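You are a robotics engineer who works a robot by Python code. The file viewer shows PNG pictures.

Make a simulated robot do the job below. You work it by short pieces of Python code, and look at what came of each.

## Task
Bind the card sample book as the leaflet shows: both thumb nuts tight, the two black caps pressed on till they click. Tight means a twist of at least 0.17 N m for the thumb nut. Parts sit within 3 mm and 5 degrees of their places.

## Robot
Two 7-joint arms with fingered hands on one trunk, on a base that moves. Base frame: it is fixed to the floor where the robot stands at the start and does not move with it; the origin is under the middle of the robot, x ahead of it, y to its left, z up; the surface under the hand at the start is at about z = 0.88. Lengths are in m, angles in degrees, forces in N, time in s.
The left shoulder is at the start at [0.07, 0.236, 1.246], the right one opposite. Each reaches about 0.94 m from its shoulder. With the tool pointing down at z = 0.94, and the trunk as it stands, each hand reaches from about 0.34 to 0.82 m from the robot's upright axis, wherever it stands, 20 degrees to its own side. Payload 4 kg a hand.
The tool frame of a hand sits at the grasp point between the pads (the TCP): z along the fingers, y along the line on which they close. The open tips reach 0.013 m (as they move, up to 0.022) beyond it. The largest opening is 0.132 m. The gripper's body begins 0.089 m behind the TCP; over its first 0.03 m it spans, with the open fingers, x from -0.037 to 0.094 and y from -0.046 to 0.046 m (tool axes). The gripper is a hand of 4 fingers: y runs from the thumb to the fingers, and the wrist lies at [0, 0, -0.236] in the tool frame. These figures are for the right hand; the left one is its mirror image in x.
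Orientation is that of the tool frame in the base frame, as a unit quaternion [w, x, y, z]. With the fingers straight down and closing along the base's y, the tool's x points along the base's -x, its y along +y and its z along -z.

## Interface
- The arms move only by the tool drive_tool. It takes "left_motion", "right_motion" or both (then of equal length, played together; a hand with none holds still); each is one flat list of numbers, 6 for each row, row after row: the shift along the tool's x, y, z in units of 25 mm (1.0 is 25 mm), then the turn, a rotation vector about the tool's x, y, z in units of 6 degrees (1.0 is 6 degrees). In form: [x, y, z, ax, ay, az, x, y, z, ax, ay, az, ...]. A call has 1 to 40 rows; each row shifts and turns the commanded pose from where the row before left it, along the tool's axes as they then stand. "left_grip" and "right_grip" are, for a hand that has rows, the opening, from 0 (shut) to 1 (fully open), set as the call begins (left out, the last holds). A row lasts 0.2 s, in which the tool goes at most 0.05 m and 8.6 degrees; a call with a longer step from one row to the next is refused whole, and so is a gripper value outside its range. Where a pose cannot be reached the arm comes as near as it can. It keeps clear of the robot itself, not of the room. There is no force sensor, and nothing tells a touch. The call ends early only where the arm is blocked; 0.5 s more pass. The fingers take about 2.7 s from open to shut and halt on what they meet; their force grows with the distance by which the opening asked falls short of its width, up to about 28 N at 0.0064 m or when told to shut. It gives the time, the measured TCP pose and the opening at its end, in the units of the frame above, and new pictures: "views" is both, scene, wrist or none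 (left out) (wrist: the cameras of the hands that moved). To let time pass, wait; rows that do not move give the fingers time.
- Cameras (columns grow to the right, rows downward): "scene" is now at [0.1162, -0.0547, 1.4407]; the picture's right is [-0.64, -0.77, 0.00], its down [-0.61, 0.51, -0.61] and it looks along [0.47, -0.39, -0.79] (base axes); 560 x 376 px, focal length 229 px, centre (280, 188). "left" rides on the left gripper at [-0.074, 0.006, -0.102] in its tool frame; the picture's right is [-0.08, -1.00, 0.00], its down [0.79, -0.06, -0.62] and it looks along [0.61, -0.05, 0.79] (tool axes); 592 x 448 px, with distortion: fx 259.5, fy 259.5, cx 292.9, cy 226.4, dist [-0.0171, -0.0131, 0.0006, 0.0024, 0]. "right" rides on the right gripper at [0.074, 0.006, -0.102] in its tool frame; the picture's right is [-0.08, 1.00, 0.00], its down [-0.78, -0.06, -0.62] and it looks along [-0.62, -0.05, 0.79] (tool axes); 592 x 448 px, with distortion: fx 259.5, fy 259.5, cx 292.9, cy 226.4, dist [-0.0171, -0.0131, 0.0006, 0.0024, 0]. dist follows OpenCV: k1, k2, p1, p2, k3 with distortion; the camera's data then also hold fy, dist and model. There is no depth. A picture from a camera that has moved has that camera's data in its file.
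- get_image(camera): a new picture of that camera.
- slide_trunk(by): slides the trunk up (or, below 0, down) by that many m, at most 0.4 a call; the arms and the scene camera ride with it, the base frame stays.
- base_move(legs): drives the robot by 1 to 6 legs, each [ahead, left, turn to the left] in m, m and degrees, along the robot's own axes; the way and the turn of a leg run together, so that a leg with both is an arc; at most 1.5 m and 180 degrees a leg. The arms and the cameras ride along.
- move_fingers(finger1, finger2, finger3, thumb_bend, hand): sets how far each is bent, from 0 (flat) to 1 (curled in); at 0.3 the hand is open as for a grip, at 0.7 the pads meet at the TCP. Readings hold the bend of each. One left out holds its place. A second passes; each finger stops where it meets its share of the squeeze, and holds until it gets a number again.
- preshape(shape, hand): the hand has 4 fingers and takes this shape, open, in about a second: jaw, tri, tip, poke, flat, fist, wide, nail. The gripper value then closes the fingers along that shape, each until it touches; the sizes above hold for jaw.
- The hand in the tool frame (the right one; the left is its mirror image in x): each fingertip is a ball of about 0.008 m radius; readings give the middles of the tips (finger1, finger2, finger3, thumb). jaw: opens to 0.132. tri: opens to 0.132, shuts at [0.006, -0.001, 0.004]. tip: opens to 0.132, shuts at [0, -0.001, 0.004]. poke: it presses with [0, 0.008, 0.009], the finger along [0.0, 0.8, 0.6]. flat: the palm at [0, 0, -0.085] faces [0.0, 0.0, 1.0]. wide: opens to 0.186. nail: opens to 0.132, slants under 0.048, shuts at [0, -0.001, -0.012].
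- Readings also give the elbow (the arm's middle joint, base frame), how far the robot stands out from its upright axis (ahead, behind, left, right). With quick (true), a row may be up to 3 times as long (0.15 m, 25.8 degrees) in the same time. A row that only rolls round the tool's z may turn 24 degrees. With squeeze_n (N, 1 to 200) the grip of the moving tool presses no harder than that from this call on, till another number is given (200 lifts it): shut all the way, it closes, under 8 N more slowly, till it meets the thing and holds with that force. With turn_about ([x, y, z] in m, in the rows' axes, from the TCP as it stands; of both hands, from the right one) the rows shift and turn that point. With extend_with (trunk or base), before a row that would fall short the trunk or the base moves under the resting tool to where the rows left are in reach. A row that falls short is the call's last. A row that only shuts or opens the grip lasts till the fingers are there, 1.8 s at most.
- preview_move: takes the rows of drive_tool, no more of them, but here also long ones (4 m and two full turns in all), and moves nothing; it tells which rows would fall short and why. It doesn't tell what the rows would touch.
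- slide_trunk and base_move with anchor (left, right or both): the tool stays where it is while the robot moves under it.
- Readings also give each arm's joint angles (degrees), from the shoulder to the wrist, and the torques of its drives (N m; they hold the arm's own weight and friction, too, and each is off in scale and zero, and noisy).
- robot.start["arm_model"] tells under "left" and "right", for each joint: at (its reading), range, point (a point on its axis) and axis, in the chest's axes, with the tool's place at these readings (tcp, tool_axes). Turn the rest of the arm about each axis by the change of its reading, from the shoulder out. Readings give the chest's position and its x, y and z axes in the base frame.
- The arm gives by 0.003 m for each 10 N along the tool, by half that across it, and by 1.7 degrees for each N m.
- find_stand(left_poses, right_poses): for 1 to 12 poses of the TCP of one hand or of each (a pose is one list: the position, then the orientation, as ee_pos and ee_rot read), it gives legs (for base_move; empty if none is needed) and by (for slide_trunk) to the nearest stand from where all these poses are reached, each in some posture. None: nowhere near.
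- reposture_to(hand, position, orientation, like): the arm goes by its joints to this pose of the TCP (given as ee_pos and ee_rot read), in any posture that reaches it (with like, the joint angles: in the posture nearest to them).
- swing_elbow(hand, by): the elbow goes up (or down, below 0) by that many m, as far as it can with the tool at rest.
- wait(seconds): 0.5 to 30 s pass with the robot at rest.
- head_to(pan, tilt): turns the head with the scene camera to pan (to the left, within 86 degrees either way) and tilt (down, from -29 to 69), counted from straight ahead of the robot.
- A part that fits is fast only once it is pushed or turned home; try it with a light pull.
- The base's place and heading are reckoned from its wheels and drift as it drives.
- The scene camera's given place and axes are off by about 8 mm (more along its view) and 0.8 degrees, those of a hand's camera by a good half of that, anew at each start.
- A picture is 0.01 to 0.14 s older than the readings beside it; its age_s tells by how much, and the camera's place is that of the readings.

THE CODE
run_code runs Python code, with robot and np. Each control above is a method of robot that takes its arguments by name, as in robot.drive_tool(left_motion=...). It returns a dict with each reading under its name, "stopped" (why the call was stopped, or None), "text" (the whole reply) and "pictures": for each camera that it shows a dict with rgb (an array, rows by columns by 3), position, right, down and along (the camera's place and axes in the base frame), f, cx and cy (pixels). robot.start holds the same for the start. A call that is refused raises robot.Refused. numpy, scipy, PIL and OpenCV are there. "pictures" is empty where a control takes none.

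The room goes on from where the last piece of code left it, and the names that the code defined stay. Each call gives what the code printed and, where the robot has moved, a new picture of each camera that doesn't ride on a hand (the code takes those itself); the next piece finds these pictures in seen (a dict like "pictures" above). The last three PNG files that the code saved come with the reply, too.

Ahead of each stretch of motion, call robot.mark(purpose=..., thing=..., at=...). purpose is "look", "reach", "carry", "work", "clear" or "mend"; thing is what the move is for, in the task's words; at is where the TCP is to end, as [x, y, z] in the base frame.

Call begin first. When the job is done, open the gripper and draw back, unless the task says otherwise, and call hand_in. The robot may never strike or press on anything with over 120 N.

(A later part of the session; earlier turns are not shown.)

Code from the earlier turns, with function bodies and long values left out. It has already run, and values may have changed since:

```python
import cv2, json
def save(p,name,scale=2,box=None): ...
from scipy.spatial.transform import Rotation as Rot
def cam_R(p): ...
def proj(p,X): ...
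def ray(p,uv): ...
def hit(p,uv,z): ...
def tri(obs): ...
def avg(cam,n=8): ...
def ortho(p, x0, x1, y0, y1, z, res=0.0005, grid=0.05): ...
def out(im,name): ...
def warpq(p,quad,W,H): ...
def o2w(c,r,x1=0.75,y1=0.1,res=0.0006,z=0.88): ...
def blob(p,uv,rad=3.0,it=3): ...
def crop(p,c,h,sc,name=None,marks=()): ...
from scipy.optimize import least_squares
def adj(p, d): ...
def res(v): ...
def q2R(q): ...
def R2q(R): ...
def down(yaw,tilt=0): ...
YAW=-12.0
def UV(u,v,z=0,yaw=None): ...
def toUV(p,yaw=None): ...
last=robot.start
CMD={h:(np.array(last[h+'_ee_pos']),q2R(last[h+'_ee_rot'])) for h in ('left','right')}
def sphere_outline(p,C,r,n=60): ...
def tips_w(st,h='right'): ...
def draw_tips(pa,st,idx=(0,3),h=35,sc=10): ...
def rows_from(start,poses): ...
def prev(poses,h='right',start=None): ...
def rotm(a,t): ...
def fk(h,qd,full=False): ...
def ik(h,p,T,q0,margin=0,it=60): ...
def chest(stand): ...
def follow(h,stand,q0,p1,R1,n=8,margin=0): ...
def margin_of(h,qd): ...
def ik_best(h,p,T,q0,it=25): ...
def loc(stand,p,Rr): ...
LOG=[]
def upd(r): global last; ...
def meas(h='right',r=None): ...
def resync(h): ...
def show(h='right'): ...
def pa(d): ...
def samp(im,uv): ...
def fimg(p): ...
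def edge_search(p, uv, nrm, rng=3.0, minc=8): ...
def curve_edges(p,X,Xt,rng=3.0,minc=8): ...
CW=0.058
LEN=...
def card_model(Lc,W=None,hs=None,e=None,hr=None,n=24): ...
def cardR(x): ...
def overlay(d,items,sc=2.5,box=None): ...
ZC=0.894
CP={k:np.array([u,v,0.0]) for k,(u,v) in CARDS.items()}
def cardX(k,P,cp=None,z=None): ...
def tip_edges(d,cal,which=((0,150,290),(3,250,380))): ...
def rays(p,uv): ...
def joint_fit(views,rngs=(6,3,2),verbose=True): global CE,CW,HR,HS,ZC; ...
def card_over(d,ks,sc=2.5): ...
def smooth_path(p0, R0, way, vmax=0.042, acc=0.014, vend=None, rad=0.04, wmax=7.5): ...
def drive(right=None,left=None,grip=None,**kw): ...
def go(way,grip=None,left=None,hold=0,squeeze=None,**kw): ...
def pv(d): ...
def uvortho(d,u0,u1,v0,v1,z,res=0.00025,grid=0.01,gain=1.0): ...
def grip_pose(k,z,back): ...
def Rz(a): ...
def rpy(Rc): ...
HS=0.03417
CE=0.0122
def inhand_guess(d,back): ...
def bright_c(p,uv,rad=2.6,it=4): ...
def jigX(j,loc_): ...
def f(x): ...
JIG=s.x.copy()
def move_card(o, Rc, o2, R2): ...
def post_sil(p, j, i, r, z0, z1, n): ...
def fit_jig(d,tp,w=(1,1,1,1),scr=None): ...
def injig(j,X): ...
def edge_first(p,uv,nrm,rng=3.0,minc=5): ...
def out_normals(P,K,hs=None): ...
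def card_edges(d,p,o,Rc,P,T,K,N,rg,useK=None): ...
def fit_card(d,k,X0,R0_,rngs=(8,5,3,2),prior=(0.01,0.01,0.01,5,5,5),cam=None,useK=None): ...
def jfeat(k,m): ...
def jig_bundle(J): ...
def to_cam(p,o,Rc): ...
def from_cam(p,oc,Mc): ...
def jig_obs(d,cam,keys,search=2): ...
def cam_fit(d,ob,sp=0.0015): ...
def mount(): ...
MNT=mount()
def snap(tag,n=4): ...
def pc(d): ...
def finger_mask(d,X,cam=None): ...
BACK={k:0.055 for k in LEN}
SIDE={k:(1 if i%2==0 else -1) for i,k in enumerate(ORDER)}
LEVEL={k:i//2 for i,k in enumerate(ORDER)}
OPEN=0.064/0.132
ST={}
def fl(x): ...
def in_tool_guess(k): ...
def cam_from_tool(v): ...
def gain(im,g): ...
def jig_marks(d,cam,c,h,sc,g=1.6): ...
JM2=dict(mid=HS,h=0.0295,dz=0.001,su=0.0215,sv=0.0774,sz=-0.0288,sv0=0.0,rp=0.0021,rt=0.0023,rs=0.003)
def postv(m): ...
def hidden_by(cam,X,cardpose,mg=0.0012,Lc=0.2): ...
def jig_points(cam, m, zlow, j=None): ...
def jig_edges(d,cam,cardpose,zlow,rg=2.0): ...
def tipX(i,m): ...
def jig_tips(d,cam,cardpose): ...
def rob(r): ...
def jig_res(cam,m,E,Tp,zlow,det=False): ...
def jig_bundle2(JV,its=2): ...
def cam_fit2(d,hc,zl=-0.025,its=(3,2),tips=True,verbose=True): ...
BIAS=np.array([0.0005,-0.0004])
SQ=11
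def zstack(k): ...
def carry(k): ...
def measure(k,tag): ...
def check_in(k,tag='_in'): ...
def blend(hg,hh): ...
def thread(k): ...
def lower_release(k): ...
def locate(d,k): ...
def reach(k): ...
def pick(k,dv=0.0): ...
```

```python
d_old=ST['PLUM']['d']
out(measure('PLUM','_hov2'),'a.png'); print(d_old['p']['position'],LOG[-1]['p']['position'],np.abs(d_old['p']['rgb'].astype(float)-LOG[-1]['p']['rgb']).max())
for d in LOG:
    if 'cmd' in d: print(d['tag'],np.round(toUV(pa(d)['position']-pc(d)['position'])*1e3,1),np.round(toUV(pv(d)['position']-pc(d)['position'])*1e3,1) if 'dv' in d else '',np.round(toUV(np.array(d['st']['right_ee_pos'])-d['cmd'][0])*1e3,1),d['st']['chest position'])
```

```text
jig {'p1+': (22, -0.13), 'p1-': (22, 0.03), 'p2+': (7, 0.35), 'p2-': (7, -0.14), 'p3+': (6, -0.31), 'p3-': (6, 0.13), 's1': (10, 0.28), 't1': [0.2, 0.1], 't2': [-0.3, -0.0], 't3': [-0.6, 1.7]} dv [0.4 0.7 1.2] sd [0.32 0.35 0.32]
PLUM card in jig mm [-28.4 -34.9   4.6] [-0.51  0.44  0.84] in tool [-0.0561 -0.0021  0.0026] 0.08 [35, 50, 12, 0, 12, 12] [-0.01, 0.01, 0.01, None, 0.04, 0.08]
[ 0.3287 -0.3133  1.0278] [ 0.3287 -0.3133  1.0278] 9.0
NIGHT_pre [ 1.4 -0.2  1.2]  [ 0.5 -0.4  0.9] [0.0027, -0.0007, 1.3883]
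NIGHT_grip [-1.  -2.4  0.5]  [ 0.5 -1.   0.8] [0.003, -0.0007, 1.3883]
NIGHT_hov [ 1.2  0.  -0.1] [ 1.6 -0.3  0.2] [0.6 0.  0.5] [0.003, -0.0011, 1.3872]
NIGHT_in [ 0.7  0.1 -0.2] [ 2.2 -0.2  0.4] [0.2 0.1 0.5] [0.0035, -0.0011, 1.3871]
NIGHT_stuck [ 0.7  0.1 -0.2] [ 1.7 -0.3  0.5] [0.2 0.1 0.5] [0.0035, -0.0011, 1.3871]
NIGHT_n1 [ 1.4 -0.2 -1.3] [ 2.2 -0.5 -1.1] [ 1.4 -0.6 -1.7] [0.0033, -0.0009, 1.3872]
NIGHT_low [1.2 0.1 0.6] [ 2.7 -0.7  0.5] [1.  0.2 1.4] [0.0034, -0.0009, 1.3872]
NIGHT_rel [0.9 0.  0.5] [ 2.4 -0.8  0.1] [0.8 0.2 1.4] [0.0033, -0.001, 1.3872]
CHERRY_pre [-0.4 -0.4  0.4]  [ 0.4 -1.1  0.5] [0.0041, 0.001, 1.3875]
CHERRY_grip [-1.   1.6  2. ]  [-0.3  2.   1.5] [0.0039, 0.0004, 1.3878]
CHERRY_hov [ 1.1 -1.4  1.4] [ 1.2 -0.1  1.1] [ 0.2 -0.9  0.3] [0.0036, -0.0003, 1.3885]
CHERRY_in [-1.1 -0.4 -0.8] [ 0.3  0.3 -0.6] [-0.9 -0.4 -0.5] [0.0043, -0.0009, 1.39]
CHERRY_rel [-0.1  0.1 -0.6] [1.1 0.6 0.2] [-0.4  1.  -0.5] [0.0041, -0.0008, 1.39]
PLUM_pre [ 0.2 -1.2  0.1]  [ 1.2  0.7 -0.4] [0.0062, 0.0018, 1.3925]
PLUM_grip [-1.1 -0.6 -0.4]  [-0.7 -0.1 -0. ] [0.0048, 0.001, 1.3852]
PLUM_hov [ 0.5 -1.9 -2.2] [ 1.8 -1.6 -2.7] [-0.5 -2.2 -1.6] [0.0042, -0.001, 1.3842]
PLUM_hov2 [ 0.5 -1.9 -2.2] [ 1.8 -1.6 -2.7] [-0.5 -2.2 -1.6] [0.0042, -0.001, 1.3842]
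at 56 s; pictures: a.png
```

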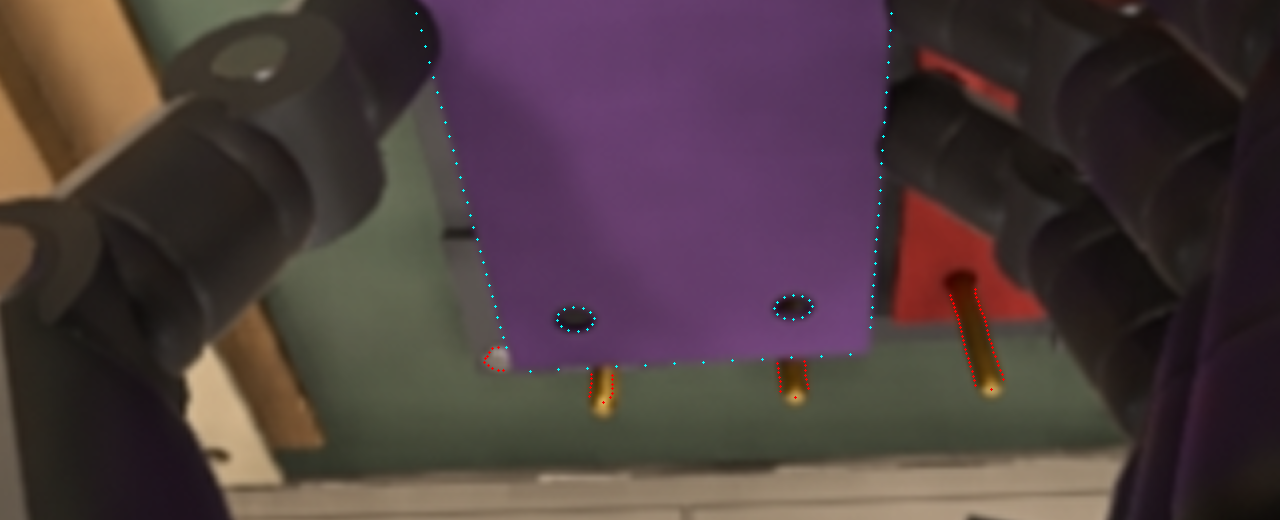

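```python
TYP={1:np.array([0.8,0.3,0.0])*1e-3,-1:np.array([1.8,-0.4,0.3])*1e-3}
def over(k):
    d=ST[k]['d']; hc=blend(ST[k]['hg'],ST[k]['hc']); o,Rc=from_cam(pv(d),*hc); ST[k]['hb']=hc
    err=toUV(pv(d)['position']-pc(d)['position']); ch=0.6*(TYP[SIDE[k]]-err); ch[2]=min(ch[2],0)+0.3*max(ch[2],0)
    yaw=rpy(Rc)[2]; dy=np.clip(JIG[3]-yaw,-2,2)*0.9
    tg=move_card(o,Rz(0),jigX(JIG,np.array([0.0003,SIDE[k]*HS,0.0058])-ch),Rz(dy))
    go([tg],acc=0.008,vend=0.003,hold=1)
    d2=snap(k+'_over',6)
    d2['dv']=np.zeros(6); cp=from_cam(pa(d2),*hc)
    o,Rc,inf=fit_card(d2,k,*cp,rngs=(2.5,2),cam=pa(d2),prior=(0.003,0.003,0.003,3,3,2)); h2=to_cam(pa(d2),o,Rc)
    if np.linalg.norm(h2[0]-hc[0])<0.001: hc=(0.5*(hc[0]+h2[0]),h2[1])
    else: print('card moved',np.round((h2[0]-hc[0])*1e3,1)); hc=h2
    ST[k]['hb']=hc
    E,Tp=cam_fit2(d2,hc,zstack(k)+0.003,its=(4,2.5,2))
    o,Rc=from_cam(pv(d2),*hc); ST[k]['d_over']=d2
    print(k,'over: card in jig',np.round(injig(JIG,o)*1e3,1),rpy(Rc),'err',np.round(toUV(pv(d2)['position']-pc(d2)['position'])*1e3,1),'was',np.round(err*1e3,1))
    X=o+Rc.apply(card_model(LEN[k],n=60)[0])
    return overlay(d2,[(proj(pv(d2),X),(0,255,255)),(np.vstack([e for _,e,_ in E.values()]),(255,0,0))],4,(130,200,450,330))
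def thread(k,bias=(0.0004,-0.0001)):
    d=ST[k]['d_over']; o,Rc=from_cam(pv(d),*ST[k]['hb']); q_=injig(JIG,o)
    cor=np.array([bias[0]-q_[0],SIDE[k]*HS+bias[1]-q_[1]])*0.85; P,Rr=CMD['right']; P1=P+UV(cor[0],cor[1],0); print('correct',np.round(cor*1e3,1))
    zs=[q_[2]-0.4*(q_[2]-0.0035),0.0035,0.0015,-0.0005,-0.003,-0.0055]
    drive([(P1+[0,0,z-q_[2]],Rr) for z in zs]); show()
    return check_in(k)
out(over('PLUM'),'a.png')
```

```text
t 57.9 right uvz [ 0.487  -0.2415  0.9282] err mm [-0.6 -1.1 -0.4] deg [-0.14  0.22  0.49] w 0.0533 j [90.3, 61.3, -118.4, 112.1, -63.7, -10.1, 60.0]
  jig {'s1': (10, -0.02)} dv [-0.1  0.2 -0.1] sd [0.45 0.42 1.17]
PLUM over: card in jig [ -1.4 -33.2   7.9] [-0.29  0.58  0.77] err [ 0.2 -0.7  0.1] was [ 1.8 -1.6 -2.7]
at 58 s; pictures: scene, a.png
```

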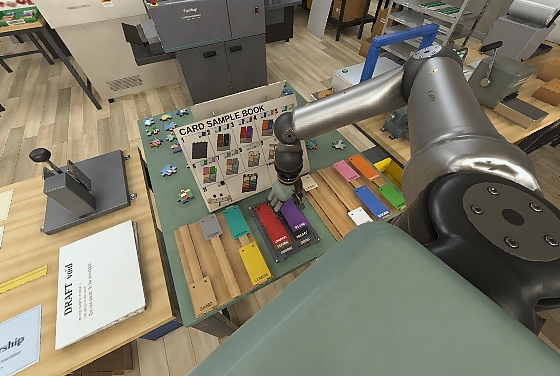

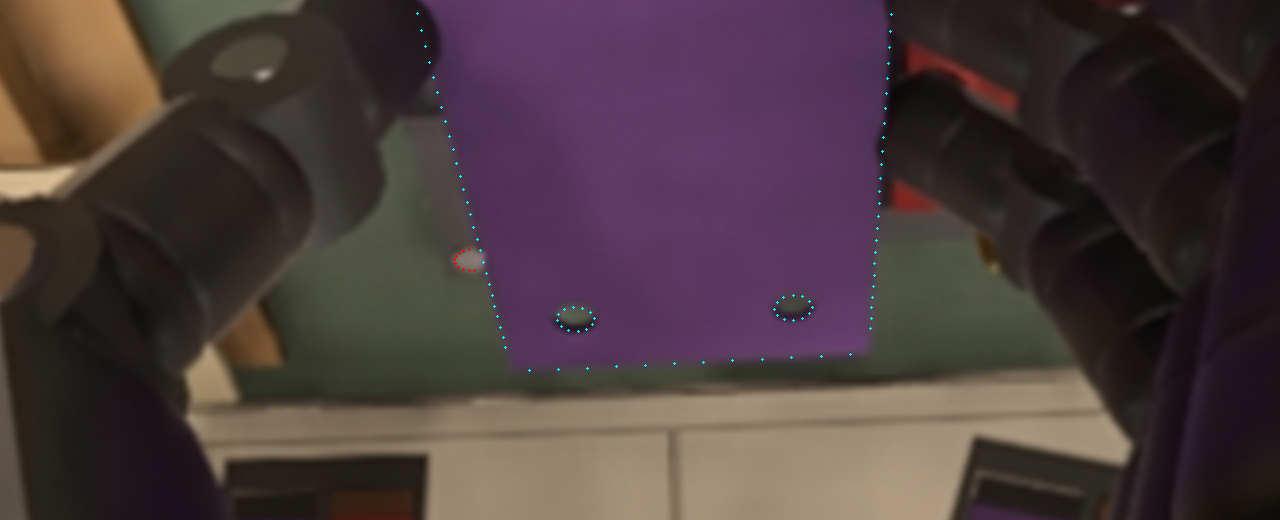

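```python
byt={d['tag']:d for d in LOG}
def corner(p,g,win=4):
    gr=cv2.cvtColor(p['rgb'],cv2.COLOR_RGB2GRAY).astype(np.float32)
    c=np.array([[g]],np.float32); cv2.cornerSubPix(gr,c,(win,win),(-1,-1),(3,60,1e-3)); return c[0,0].astype(float)
# first guesses from two pictures
g1={'A':(978/4+130,437/4+200),'C':(428/4+130,455/4+200),'D':(228/4+130,461/4+200)}
g2={'A':(823/2.5,805/2.5),'B':(955/2.5,831/2.5),'C':(533/2.5,813/2.5)}
g3={'A':(754/2.5,820/2.5),'B':(893/2.5,847/2.5)}
d1,d2,d3=byt['PLUM_over'],byt['bark_c1'],byt['bark_hov']
LM={}
LM['A']=tri([(pv(d1),corner(d1['p'],g1['A'])),(pv(d2),corner(d2['p'],g2['A'])),(pv(d3),corner(d3['p'],g3['A']))])[0]
LM['B']=tri([(pv(d2),corner(d2['p'],g2['B'])),(pv(d3),corner(d3['p'],g3['B']))])[0]
LM['C']=tri([(pv(d1),corner(d1['p'],g1['C'])),(pv(d2),corner(d2['p'],g2['C']))])[0]
r_=ray(pv(d1),corner(d1['p'],g1['D'])); LM['D']=pv(d1)['position']+r_*(toUV(LM['C'])[0]-toUV(pv(d1)['position'])[0])/toUV(r_)[0]
def lm_obs(d,cam,tol=3.0):
    ob={}
    for k_,X in LM.items():
        XX=X+UV(0,1,0)*np.array([[-0.006],[0],[0.006]])
        g=proj(cam,X)
        if not finger_mask(d,XX,cam).all() or not(10<g[0]<580 and 10<g[1]<375): continue
        c=corner(d['p'],g); c=corner(d['p'],c)
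        if np.linalg.norm(c-g)<tol: ob[k_]=c
    return ob
good=['bark_c1','bark_hov','bark_over','bark_in','bark_low','bark_rel','NIGHT_hov','NIGHT_rel','NIGHT_low','CHERRY_hov','CHERRY_in','CHERRY_rel','PLUM_hov']
for it in range(2):
    OB={t:lm_obs(byt[t],pv(byt[t]),4) for t in good}
    for k_ in LM:
        o_=[(pv(byt[t]),OB[t][k_]) for t in good if k_ in OB[t]]
        if len(o_)>=3:
            X,e=tri(o_); LM[k_]=X
            if it: print(k_,np.round(toUV(X),4),[t for t in good if k_ in OB[t]],np.array(e).tolist())
        else: print(k_,'few',len(o_))
```

```text
D few 1
A [ 0.6232 -0.1814  0.8944] ['bark_c1', 'bark_hov', 'bark_over', 'bark_in', 'bark_low', 'bark_rel', 'NIGHT_hov', 'NIGHT_rel', 'NIGHT_low', 'CHERRY_hov', 'CHERRY_in', 'CHERRY_rel', 'PLUM_hov'] [[-0.1, -0.1], [-0.1, -0.1], [0.1, -0.0], [0.0, 0.3], [0.0, 0.3], [0.1, 0.1], [-0.1, -0.2], [-0.0, -0.1], [-0.1, 0.2], [-0.2, -0.1], [-0.2, -0.1], [0.3, -0.2], [0.2, -0.1]]
B [ 0.6286 -0.1288  0.9061] ['bark_c1', 'bark_hov', 'bark_over', 'bark_in', 'bark_low', 'bark_rel', 'CHERRY_hov', 'CHERRY_in', 'CHERRY_rel'] [[-0.0, -0.0], [-0.1, -0.1], [0.0, 0.0], [0.0, 0.1], [0.2, -0.1], [-0.1, -0.0], [-0.3, -0.1], [-0.1, 0.1], [0.3, 0.1]]
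C [ 0.6219 -0.3049  0.8954] ['bark_c1', 'NIGHT_hov', 'NIGHT_rel', 'NIGHT_low', 'PLUM_hov'] [[0.2, -0.0], [0.4, -0.3], [-0.2, 0.2], [-0.2, 0.2], [-0.3, -0.1]]
D few 1
at 58 s; pictures: none, as the robot has not moved
```

```python
LM.pop('D')
def cam_fit2(d,hc,zl=-0.025,its=(3,2),tips=True,verbose=True):
    if 'dv' not in d: d['dv']=np.zeros(6)
    base=pa(d)
    ob=lm_obs(d,pv(d),6)
    if len(ob)>=2:
        f=lambda dv: np.r_[np.concatenate([rob((proj(adj(base,dv),LM[k_])-uv)/0.4) for k_,uv in ob.items()]),dv[:3]/0.0012,np.degrees(dv[3:])/0.1]
        d['dv']=least_squares(f,d['dv'],x_scale=1e-3).x
    for rg in its:
        cam=pv(d); cp=None if hc is None else from_cam(cam,*hc)
        E=jig_edges(d,cam,cp,zl,rg); Tp=jig_tips(d,cam,cp) if tips else {}; ob=lm_obs(d,cam)
        def f(dv):
            c=adj(base,dv); r=[dv[:3]/0.0012,np.degrees(dv[3:])/0.1]+[rob((proj(c,LM[k_])-uv)/0.17) for k_,uv in ob.items()]
            if E or Tp: r.append(jig_res(c,JM2,E,Tp,zl))
            return np.concatenate(r)
        s=least_squares(f,d['dv'],x_scale=1e-3); d['dv']=s.x
    sd=np.sqrt(np.diag(np.linalg.inv(s.jac.T@s.jac)))[:3]*1e3; d['jo']=(E,Tp,zl,ob)
    if verbose: print('  jig',jig_res(pv(d),JM2,E,Tp,zl,True),{k_:np.round(proj(pv(d),LM[k_])-uv,1).tolist() for k_,uv in ob.items()},'dv',np.round(s.x[:3]*1e3,1),'sd',np.round(sd,2))
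    return E,Tp
k='PLUM'; d2=ST[k]['d_over']; cam_fit2(d2,ST[k]['hb'],zstack(k)+0.003)
o,Rc=from_cam(pv(d2),*ST[k]['hb']); print(np.round(injig(JIG,o)*1e3,1),rpy(Rc))
d=byt['NIGHT_stuck']; cam_fit2(d,ST['NIGHT']['hb']); print('NIGHT stuck rigid',np.round(injig(JIG,from_cam(pv(d),*ST['NIGHT']['hb'])[0])*1e3,1))
```

```text
jig {'s1': (10, 0.01)} {'A': [-0.1, 0.1], 'C': [0.1, -0.0]} dv [-0.3  0.5  1.2] sd [0.4  0.37 0.39]
[ -0.5 -33.5   7.1] [-0.25  0.57  0.74]
  jig {'p1-': (5, -0.01), 'p3+': (1, -1.02), 'p3-': (1, 0.1), 's1': (16, 0.43), 't2': [-0.4, 0.1], 't3': [0.2, -0.3]} {'A': [-0.0, 0.0], 'C': [-0.0, 0.2]} dv [-0.2  1.3  0.1] sd [0.24 0.3  0.27]
NIGHT stuck rigid [ -0.2 -34.1  -5.3]
at 58 s; pictures: none, as the robot has not moved
```

```python
out(thread('PLUM',bias=(0.0006,-0.0001)),'a.png')
```

```text
correct [ 0.9 -0.7]
t 59.3 right uvz [ 0.4879 -0.2415  0.9153] err mm [-0.6 -0.4 -0.7] deg [-0.02  0.23 -0.32] w 0.0533 j [88.7, 60.6, -118.6, 110.6, -62.2, -10.7, 59.6]
card shift in tool mm [ 0.1 -0.   0. ] [-0.36  0.56  0.32]
  rigid [  1.1 -34.1  -4.6] real [  1.1 -34.2  -4.7]
at 59 s; pictures: scene, a.png
```

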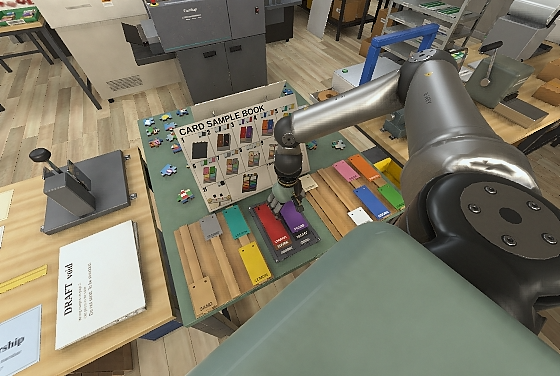

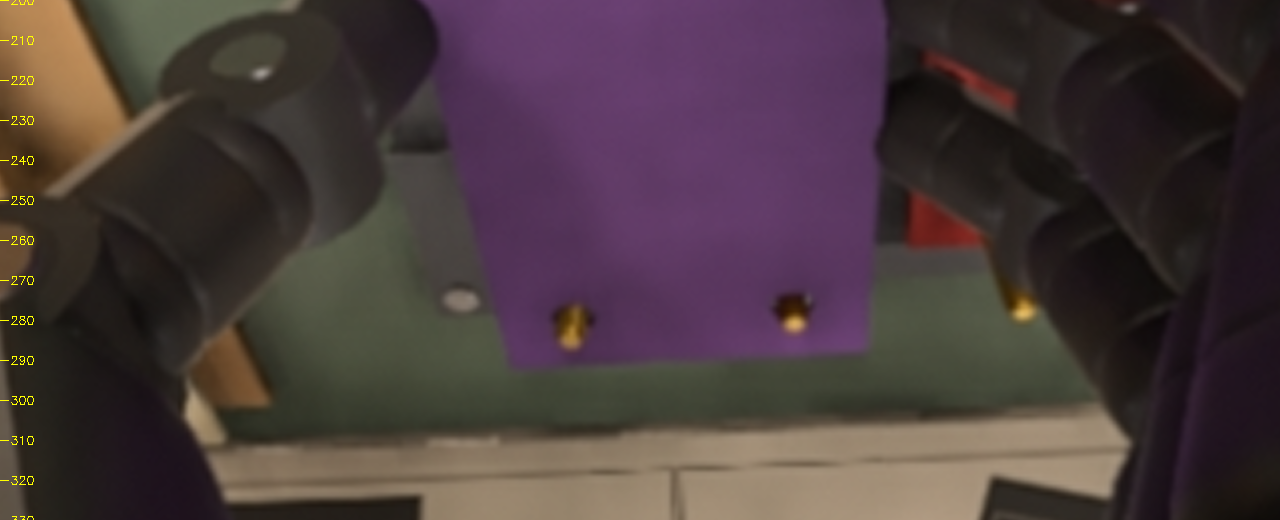

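```python
def lower_release(k):
    d=ST[k]['d_in']; rg=injig(JIG,from_cam(pv(d),*ST[k]['hb'])[0]); zt_tool=(MNT[0]+MNT[1].apply(ST[k]['hb'][0]))[2]
    n_nb=LEVEL[k]+(1 if SIDE[k]<0 else 0); zt=-0.0293+0.0016*n_nb+(0.0134-zt_tool)+0.0022
    dz=zt-np.clip(rg[2],-0.0068,-0.0035); cor=np.clip(np.array([0.0007,SIDE[k]*HS])-rg[:2],-0.001,0.001)*0.7
    print('lower',round(dz*1e3,1),np.round(cor*1e3,1))
    if dz<-0.0015:
        P,Rr=CMD['right']; go([(P+UV(cor[0],cor[1],dz*0.3),Rr),(P+UV(cor[0],cor[1],dz),Rr)],acc=0.003,vmax=0.005,vend=0.003,rad=0.001)
    robot.mark(purpose='clear',thing=k+' card',at=fl(CMD['right'][0]+[0,0,0.04]))
    drive([CMD['right']],grip=OPEN); d=snap(k+'_rel')
    try:
        cam_fit2(d,None,zstack(k)+0.003,verbose=False)
        o,Rc,inf=fit_card(d,k,jigX(JIG,[0,SIDE[k]*HS,zstack(k)]),Rz(YAW+JIG[3]),rngs=(3,2),useK=(0,1,2),cam=pv(d),prior=(.001,.001,.003,.1,.1,2)); print(k,'lies at',np.round(injig(JIG,o)*1e3,1),rpy(Rc),inf['res'],'expected z',round(zstack(k)*1e3,1))
    except Exception as ex: print(ex)
    return crop(d['p'],(290,255),160,4)[380:900]
out(lower_release('PLUM'),'b.png')
out(reach('MANGO'),'a.png')
```

```text
lower -8.5 [-0.3 -0. ]
t 60.2 right uvz [ 0.4884 -0.2414  0.9065] err mm [ 0.2 -0.2 -1. ] deg [-0.04  0.34 -0.2 ] w 0.0533 j [87.4, 60.2, -118.7, 109.7, -61.1, -11.2, 59.0]
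PLUM lies at [  0.8 -34.4 -25.8] [0.02 0.07 0.37] 0.08 expected z -26.5
t 65.4 right uvz [ 0.5342 -0.6165  0.9215] err mm [ 0.8  0.5 -1.5] deg [ 0.01 -0.11  0.11] w 0.064 j [82.3, 76.3, -115.8, 57.4, -60.0, 15.5, -2.8]
MANGO at [ 0.5869 -0.6176  0.8962] [-0.05 -0.14  0.29] expected [ 0.5884 -0.6179  0.4135] 0.11 [60, 60, 12, 12, 12, 12] [0.1, 0.06, -0.31, -0.09, 0.07, -0.09] 34.1
at 65 s; pictures: scene, b.png, a.png
```

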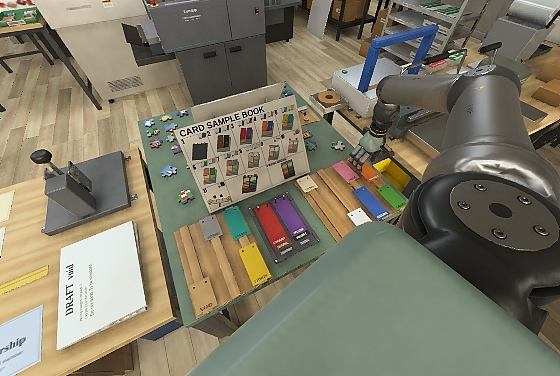

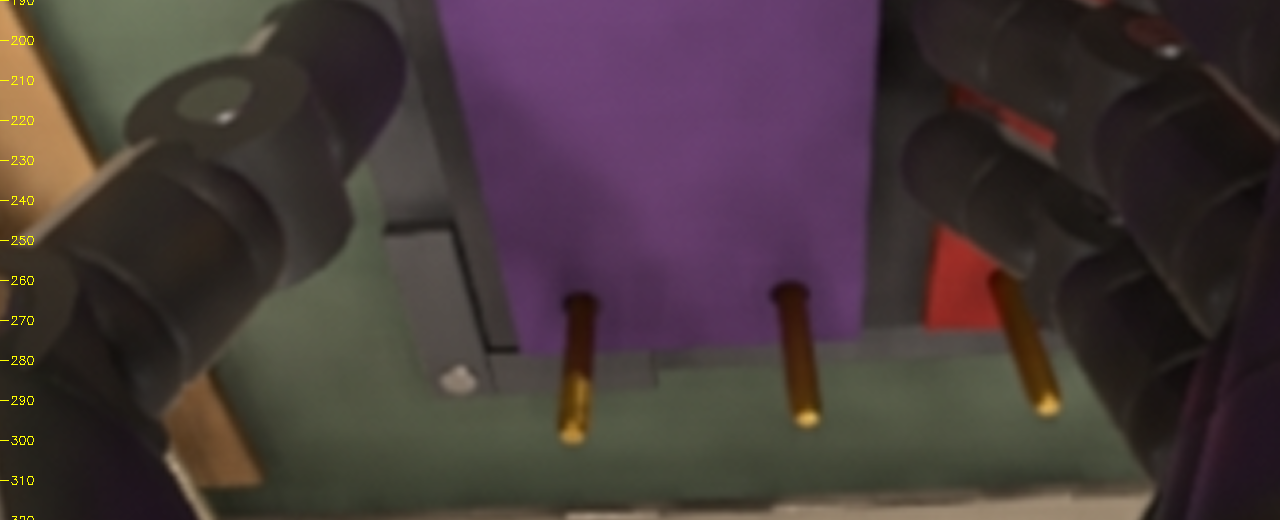

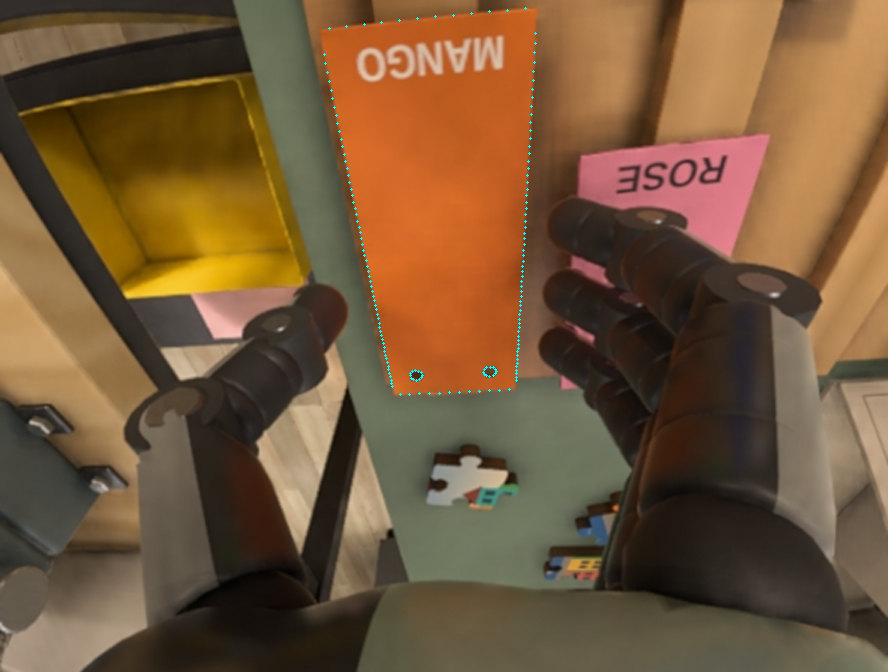

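```python
def pick(k,dv=0.0):
    d=LOG[-1]; e=0.5*((pa(d)['position']-pc(d)['position'])+(np.array(d['st']['right_ee_pos'])-d['cmd'][0]))
    o,Rc=ST[k]['o']+0.7*e,ST[k]['Rc']; o[2]=0.7*o[2]+0.3*0.8945
    Rk=down(YAW+rpy(Rc)[2]); P=o-Rk.apply(in_tool_guess(k)+[0,-dv,-0.0003])
    go([(P+[0,0,0.012],Rk),(P,Rk)],acc=0.007,vend=0.004,rad=0.008)
    drive([CMD['right']],grip=0.0,squeeze_n=SQ); w=last['right_gripper_width']
    if w>0.055: drive([CMD['right']]); w=last['right_gripper_width']
    print('grip',w,last['right_fingertips'])
    d=snap(k+'_grip'); p=pc(d)
    o,Rc,inf=fit_card(d,k,o,ST[k]['Rc'],rngs=(7,3,2),cam=p,prior=(0.003,0.003,0.002,2,2,2))
    ST[k]['hc']=ST[k]['hg']=to_cam(p,o,Rc); print('in tool',np.round(MNT[0]+MNT[1].apply(ST[k]['hc'][0]),4),rpy(Rc),inf['res'],inf['n'])
    return 0.051<w<0.058 and inf['res']<0.2
def measure(k,tag):
    d=snap(k+tag,6)
    o,Rc,inf=fit_card(d,k,*from_cam(pa(d),*ST[k]['hc']),rngs=(3,3,2),cam=pa(d),prior=(0.003,0.003,0.003,3,3,2)); hc=to_cam(pa(d),o,Rc)
    E,Tp=cam_fit2(d,hc,zstack(k)+0.003)
    o,Rc=from_cam(pv(d),*hc)
    print(k,'card in jig mm',np.round(injig(JIG,o)*1e3,1),rpy(Rc),'in tool',np.round(MNT[0]+MNT[1].apply(hc[0]),4),inf['res'],inf['n'],inf['bias'])
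    ST[k].update(o=o,Rc=Rc,hc=hc,d=d)
    q_=injig(JIG,o); ST[k]['hov_ok']=inf['res']<0.2 and abs(q_[0]+0.03)<0.005 and abs(q_[1]-SIDE[k]*HS)<0.004 and abs(q_[2]-0.0075)<0.0045 and len(d['jo'][3])>=2
    X=o+Rc.apply(card_model(LEN[k],n=60)[0])
    return overlay(d,[(proj(pv(d),X),(0,255,255)),(np.vstack([e for _,e,_ in E.values()]+[np.array(list(d['jo'][3].values())).reshape(-1,2)]),(255,0,0))],4,(130,200,450,345))
def over(k):
    d=ST[k]['d']; hc=blend(ST[k]['hg'],ST[k]['hc']); o,Rc=from_cam(pv(d),*hc); ST[k]['hb']=hc
    err=toUV(pv(d)['position']-pc(d)['position']); ch=0.6*(TYP[SIDE[k]]-err); ch[2]=min(ch[2],0)+0.5*max(ch[2],0)
    yaw=rpy(Rc)[2]; dy=np.clip(JIG[3]-yaw,-2,2)*0.9
    tg=move_card(o,Rz(0),jigX(JIG,np.array([0.0006,SIDE[k]*HS-0.0002,0.0058])-ch),Rz(dy))
    go([tg],acc=0.008,vend=0.003,hold=1)
    d2=snap(k+'_over',6)
    o,Rc,inf=fit_card(d2,k,*from_cam(pa(d2),*hc),rngs=(2.5,2),cam=pa(d2),prior=(0.003,0.003,0.003,3,3,2)); h2=to_cam(pa(d2),o,Rc)
    if np.linalg.norm(h2[0]-hc[0])<0.001: hc=(0.5*(hc[0]+h2[0]),h2[1])
    else: print('card moved',np.round((h2[0]-hc[0])*1e3,1)); hc=h2
    ST[k]['hb']=hc
    E,Tp=cam_fit2(d2,hc,zstack(k)+0.003,its=(2.5,2))
    o,Rc=from_cam(pv(d2),*hc); ST[k]['d_over']=d2; q_=injig(JIG,o)
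    ST[k]['over_ok']=inf['res']<0.2 and abs(q_[0])<0.0025 and abs(q_[1]-SIDE[k]*HS)<0.002 and 0.0028<q_[2]<0.01 and len(d2['jo'][3])>=2
    print(k,'over: card in jig',np.round(q_*1e3,1),rpy(Rc),'err',np.round(toUV(pv(d2)['position']-pc(d2)['position'])*1e3,1),'was',np.round(err*1e3,1))
    X=o+Rc.apply(card_model(LEN[k],n=60)[0])
    return overlay(d2,[(proj(pv(d2),X),(0,255,255)),(np.vstack([e for _,e,_ in E.values()]+[np.array(list(d2['jo'][3].values())).reshape(-1,2)]),(255,0,0))],4,(130,200,450,330))
TYP[-1]=np.array([1.5,-0.4,0.0])*1e-3
def do_card(k,dv=0.0):
    ims=[]
    if ST[k]['sc']>26 and pick(k,dv):
        ims.append(carry(k))
        if ST[k]['hov_ok']:
            ims.append(over(k))
            if ST[k]['over_ok']: ims.append(thread(k,bias=(0.0006,-0.0002)))
    if ims: out(np.vstack(ims),'a.png')
do_card('MANGO',-0.0016)
```

```text
t 66.5 right uvz [ 0.5326 -0.6194  0.8979] err mm [ 0.2 -2.2 -0.4] deg [0.   0.   0.12] w 0.064 j [77.8, 74.1, -116.0, 54.6, -55.8, 17.8, -1.6]
grip 0.0532 [[0.0231, 0.0354, 0.0044], [0.0, 0.0334, 0.0057], [-0.0229, 0.0351, 0.0053], [0.0005, -0.0365, 0.0041]]
in tool [-0.0548 -0.0024  0.003 ] [-0.02 -0.07  0.49] 0.1 [39, 52, 12, 12, 12, 12]
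t 71.8 right uvz [ 0.462  -0.1751  0.9267] err mm [ 2.5 -1.8 -1.4] deg [-0.1  -0.13  0.32] w 0.0533 j [81.8, 54.2, -108.7, 115.9, -68.8, -15.4, 71.2]
  jig {'p0+': (3, 0.12), 'p0-': (3, -0.01), 'p1+': (2, 0.28), 'p1-': (2, -0.01), 'p2+': (21, -0.11), 'p2-': (21, 0.03), 'p3+': (21, -0.03), 'p3-': (21, 0.3), 's0': (16, 0.07), 't0': [-0.3, -0.2], 't1': [-0.3, 0.4], 't2': [-0.2, 0.1], 't3': [-0.2, 0.8]} {'A': [0.4, -0.2], 'B': [0.4, -0.1]} dv [-0.4  0.4 -0.4] sd [0.3  0.32 0.25]
MANGO card in jig mm [-28.2  34.8   8.3] [-0.78  0.04  0.91] in tool [-0.055  -0.0012  0.0029] 0.14 [39, 52, 12, 12, 12, 12] [0.18, 0.04, -0.12, -0.1, 0.14, 0.25]
t 73.2 right uvz [ 0.4894 -0.1763  0.9259] err mm [ 0.6 -1.9 -0.1] deg [-0.11 -0.01  0.32] w 0.0533 j [82.5, 52.6, -109.1, 110.1, -67.7, -12.9, 67.8]
  jig {'p2+': (21, -0.19), 'p2-': (21, -0.19), 's0': (16, -0.05), 't2': [-0.3, 0.7]} {'A': [0.3, -0.1], 'B': [-0.0, -0.1]} dv [ 0.6  0.7 -0.6] sd [0.34 0.35 0.3 ]
MANGO over: card in jig [-0.3 32.5  6.1] [-1.02  0.01  0.23] err [ 0.3 -1.3  0.5] was [ 1.6 -1.3  0.7]
correct [0.8 1.3]
t 74.9 right uvz [ 0.4912 -0.1743  0.9145] err mm [ 1.7 -1.1  0. ] deg [-0.11 -0.01  0.32] w 0.0399 j [81.1, 51.7, -109.4, 108.6, -66.5, -13.6, 67.1]
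card shift in tool mm [ 2.5 -2.9 -1.4] [-3.56 -0.99 -1.31]
  rigid [ 0.7 34.4 -6.1] real [-1.8 31.4 -4.7]
at 76 s; pictures: scene, a.png
```

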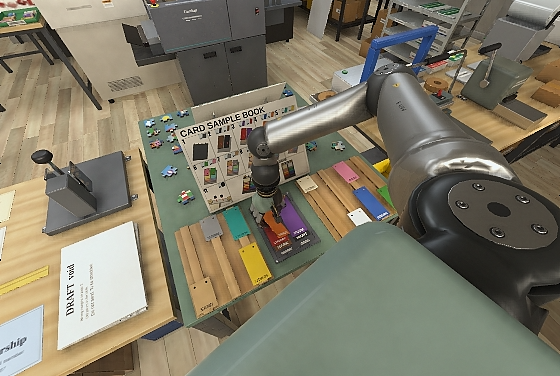

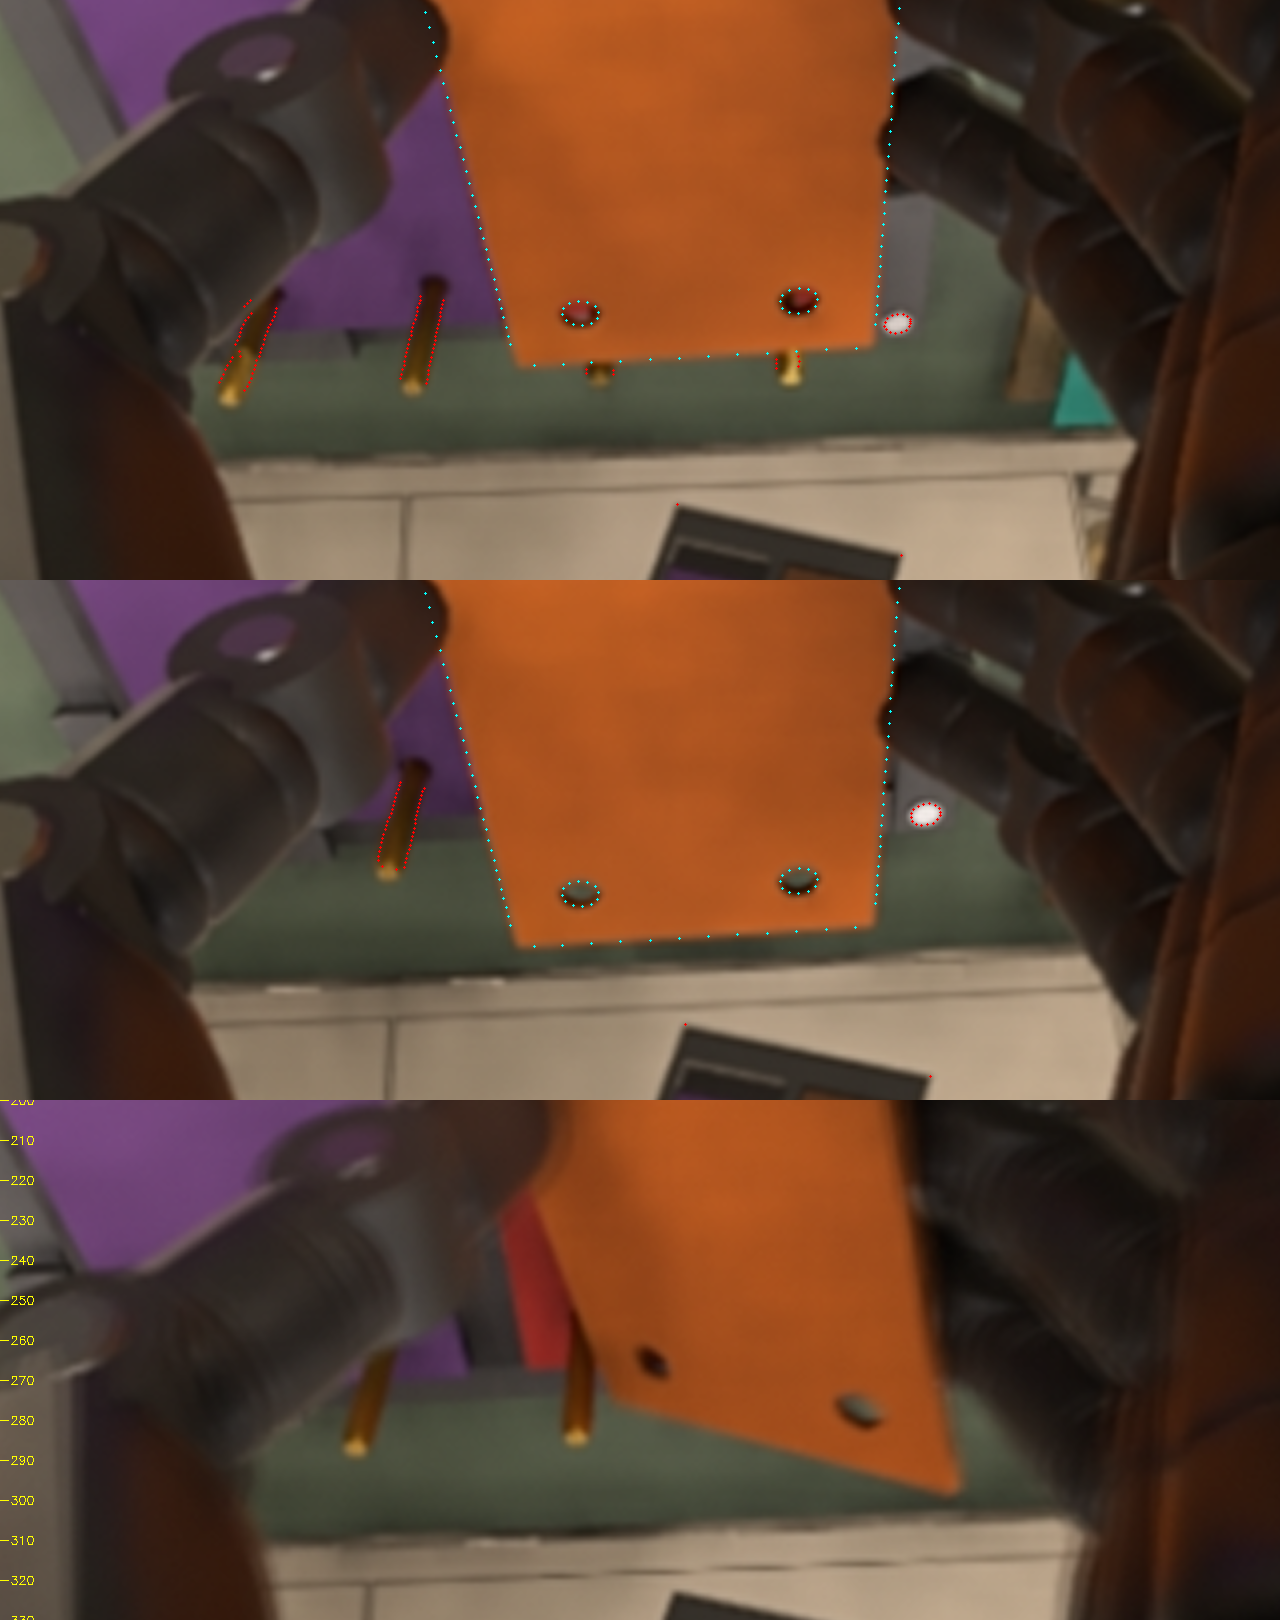

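```python
d=snap('mango_flip',4); save(d['p'],'a.png',2.5)
S=avg('scene',4); save(S,'b.png',7,(215,170,345,270))
print(last['text'])
```

```text
time: 74.9
left_ee_pos: [0.4206, 0.302, 1.2705]
left_ee_rot: [-0.001, 0.001, 1.0, 0.001]
left_gripper_width: 0.1319
left_shape: jaw
left_bend: [0.3, 0.3, 0.3, 0.3]
left_fingertips: [[-0.0226, 0.0746, 0.0054], [0.0007, 0.0743, 0.0046], [0.0233, 0.0737, 0.0054], [-0.0003, -0.0761, 0.0035]]
left_joint angles: [154.7, 50.7, -135.0, 123.3, -79.1, 35.7, -119.6]
left_joint torques: [12.76, -9.77, 6.3, -2.95, -0.1, -0.05, 0.05]
left_elbow: [0.1912, 0.4904, 1.5959]
right_ee_pos: [0.4442, -0.2726, 0.9145]
right_ee_rot: [0.0, 0.104, 0.995, -0.001]
right_gripper_width: 0.0399
right_shape: jaw
right_bend: [0.59, 0.59, 0.59, 0.59]
right_fingertips: [[0.0227, 0.0257, 0.0038], [-0.0004, 0.0276, 0.0043], [-0.0225, 0.0268, 0.0041], [-0.0002, -0.0237, 0.0004]]
right_joint angles: [81.1, 51.7, -109.4, 108.6, -66.5, -13.6, 67.1]
right_joint torques: [17.27, 0.32, 7.99, 3.4, 0.09, 0.0, 0.07]
right_elbow: [0.3024, -0.4873, 1.3455]
right joints allow a turn about the tool's z of: [110.0, -250.0]
trunk travel left (down, up): [-0.869, 0.071]
robot x, y, heading: [-0.0013, 0.002, 0.1]
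stands out: [0.521, 0.288, 0.572, 0.568]
chest position: [0.0049, 0.0013, 1.3924]
chest axes: [[1.0, 0.0, -0.003], [0.0, 1.0, -0.0001], [0.003, 0.0001, 1.0]]
head pan, tilt: [-39.8, 52.4]
at 76 s; pictures: a.png, b.png
```

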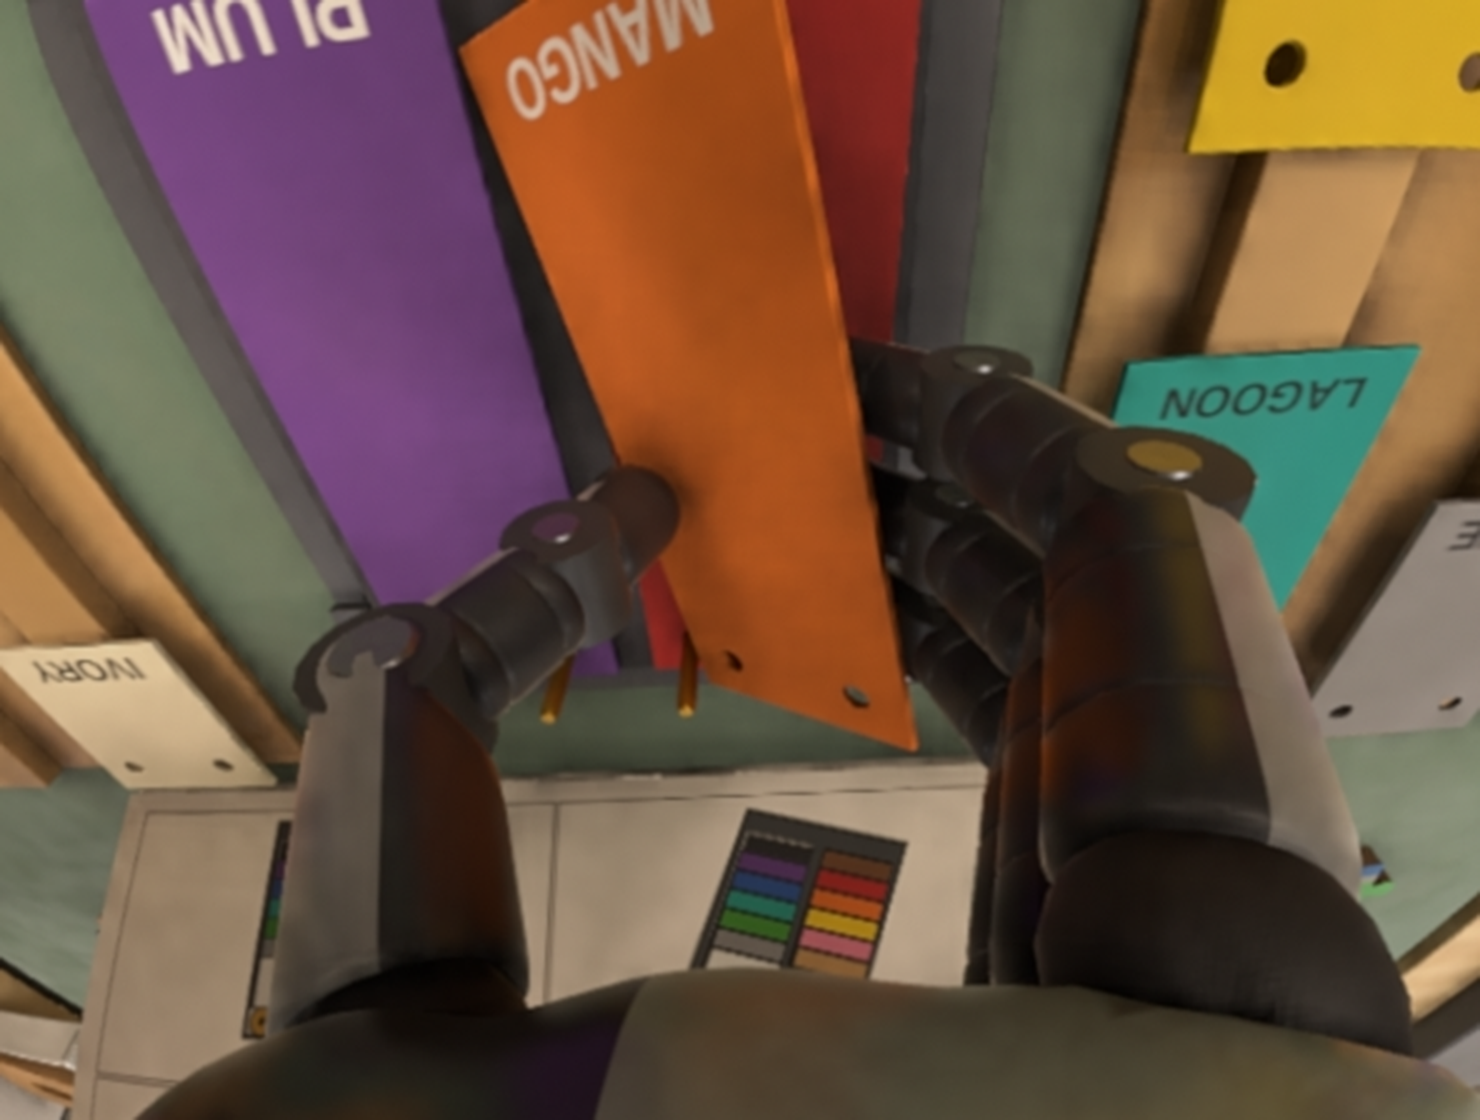

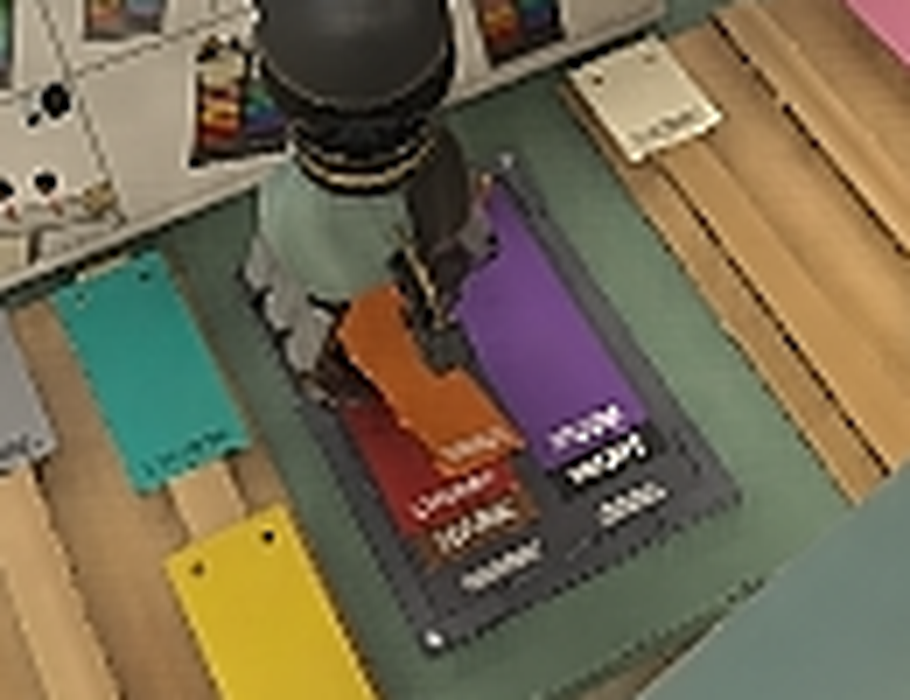

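```python
d=LOG[-1]; cam_fit2(d,None,-0.02,tips=False,verbose=False); cam=pv(d)
pts={'FR':(np.array([CE,-CW/2,0]),np.array([709,680])/2.5-0.3),'FL':(np.array([CE,CW/2,0]),np.array([913,749])/2.5-0.3),'BR':(np.array([CE-LEN['MANGO'],-CW/2,0]),np.array([466,47])/2.5-0.3),
'hR':(np.array([0,-HS/2,0]),np.array([731,660])/2.5-0.3),'hL':(np.array([0,HS/2,0]),np.array([856,695])/2.5-0.3)}
def pnp(cam,pts,o0,R0_):
    f=lambda x: np.concatenate([proj(cam,o0+x[:3]+(R0_*Rot.from_rotvec(x[3:])).apply(P))-uv for P,uv in pts.values()])
    s=least_squares(f,np.zeros(6)); return o0+s.x[:3],R0_*Rot.from_rotvec(s.x[3:]),np.round(s.fun,1)
o,Rc,e=pnp(cam,pts,jigX(JIG,[0,0.045,-0.005]),Rz(YAW)*Rot.from_euler('x',40,degrees=True)); print(e)
print('origin',np.round(injig(JIG,o)*1e3,1),np.round((Rz(YAW).inv()*Rc).as_euler('ZYX',degrees=True),1))
for nm,P in [('FR',[CE,-CW/2,0]),('FL',[CE,CW/2,0]),('BR',[CE-LEN['MANGO'],-CW/2,0]),('BL',[CE-LEN['MANGO'],CW/2,0])]: print(nm,np.round(injig(JIG,o+Rc.apply(P))*1e3,1))
for i in range(2): print('tip',i,'in card',np.round(Rc.inv().apply(tipX(i,JM2)-o)*1e3,1))
Rr=Rot.from_matrix(cam_R(cam).T)*MNT[1].inv(); P0=cam['position']-Rr.apply(MNT[0]); print('tcp',np.round(injig(JIG,P0)*1e3,1))
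for t in last['right_fingertips']: X=P0+Rr.apply(t); print('finger',np.round(injig(JIG,X)*1e3,1),'in card',np.round(Rc.inv().apply(X-o)*1e3,1))
```

```text
[-0.6  0.1  0.4  0.1 -0.   0.1  0.3 -0.6 -0.2  0.2]
origin [-9.2 43.  -2. ] [10.2 -3.3 33.6]
FR [  7.9  21.2 -17.5]
FL [-2.3 68.9 14.8]
BR [-130.7   -2.7  -25.6]
BL [-140.8   45.     6.8]
tip 0 in card [10.6  6.9 -1.6]
tip 1 in card [  4.8 -21.5  16.4]
tcp [-54.3  35.8  -3.5]
finger [-76.9  61.6  -7.3] in card [-63.7  24.  -17.9]
finger [-53.8  63.4  -7.8] in card [-40.7  21.2 -18.2]
finger [-31.7  62.5  -7.6] in card [-19.1  16.8 -16.5]
finger [-54.3  12.1  -3.9] in card [-49.7 -18.4  13.4]
at 76 s; pictures: none, as the robot has not moved
```

```python
r=robot.preview_move(right_motion=[0]*6); print(r['text'])
import re
tw=np.array(json.loads(re.search(r'(\[\[.*\]\])',r['text']).group(1)))
print(np.round(CMD['right'][1].inv().apply(tw-CMD['right'][0]),4))
print(np.round(injig(JIG,CMD['right'][0])*1e3,1))
its=[(sphere_outline(cam,P0+Rr.apply(t),0.0085,40),(255,255,0)) for t in last['right_fingertips']]
its.append((proj(cam,o+Rc.apply(card_model(LEN['MANGO'],n=60)[0])),(0,255,255)))
out(gain(overlay(d,its,5,(170,90,470,320)),1.6),'a.png')
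```

```text
every row is in reach
right fingertips at the last pose, as now bent (base frame): [[0.425, -0.247, 0.909], [0.447, -0.252, 0.909], [0.47, -0.257, 0.909], [0.439, -0.291, 0.911]]
[[ 0.0225  0.0198  0.0055]
 [-0.      0.0196  0.0055]
 [-0.0236  0.0196  0.0055]
 [-0.0005 -0.0202  0.0035]]
[-54.8  36.4  -3.1]
at 76 s; pictures: scene, a.png
```

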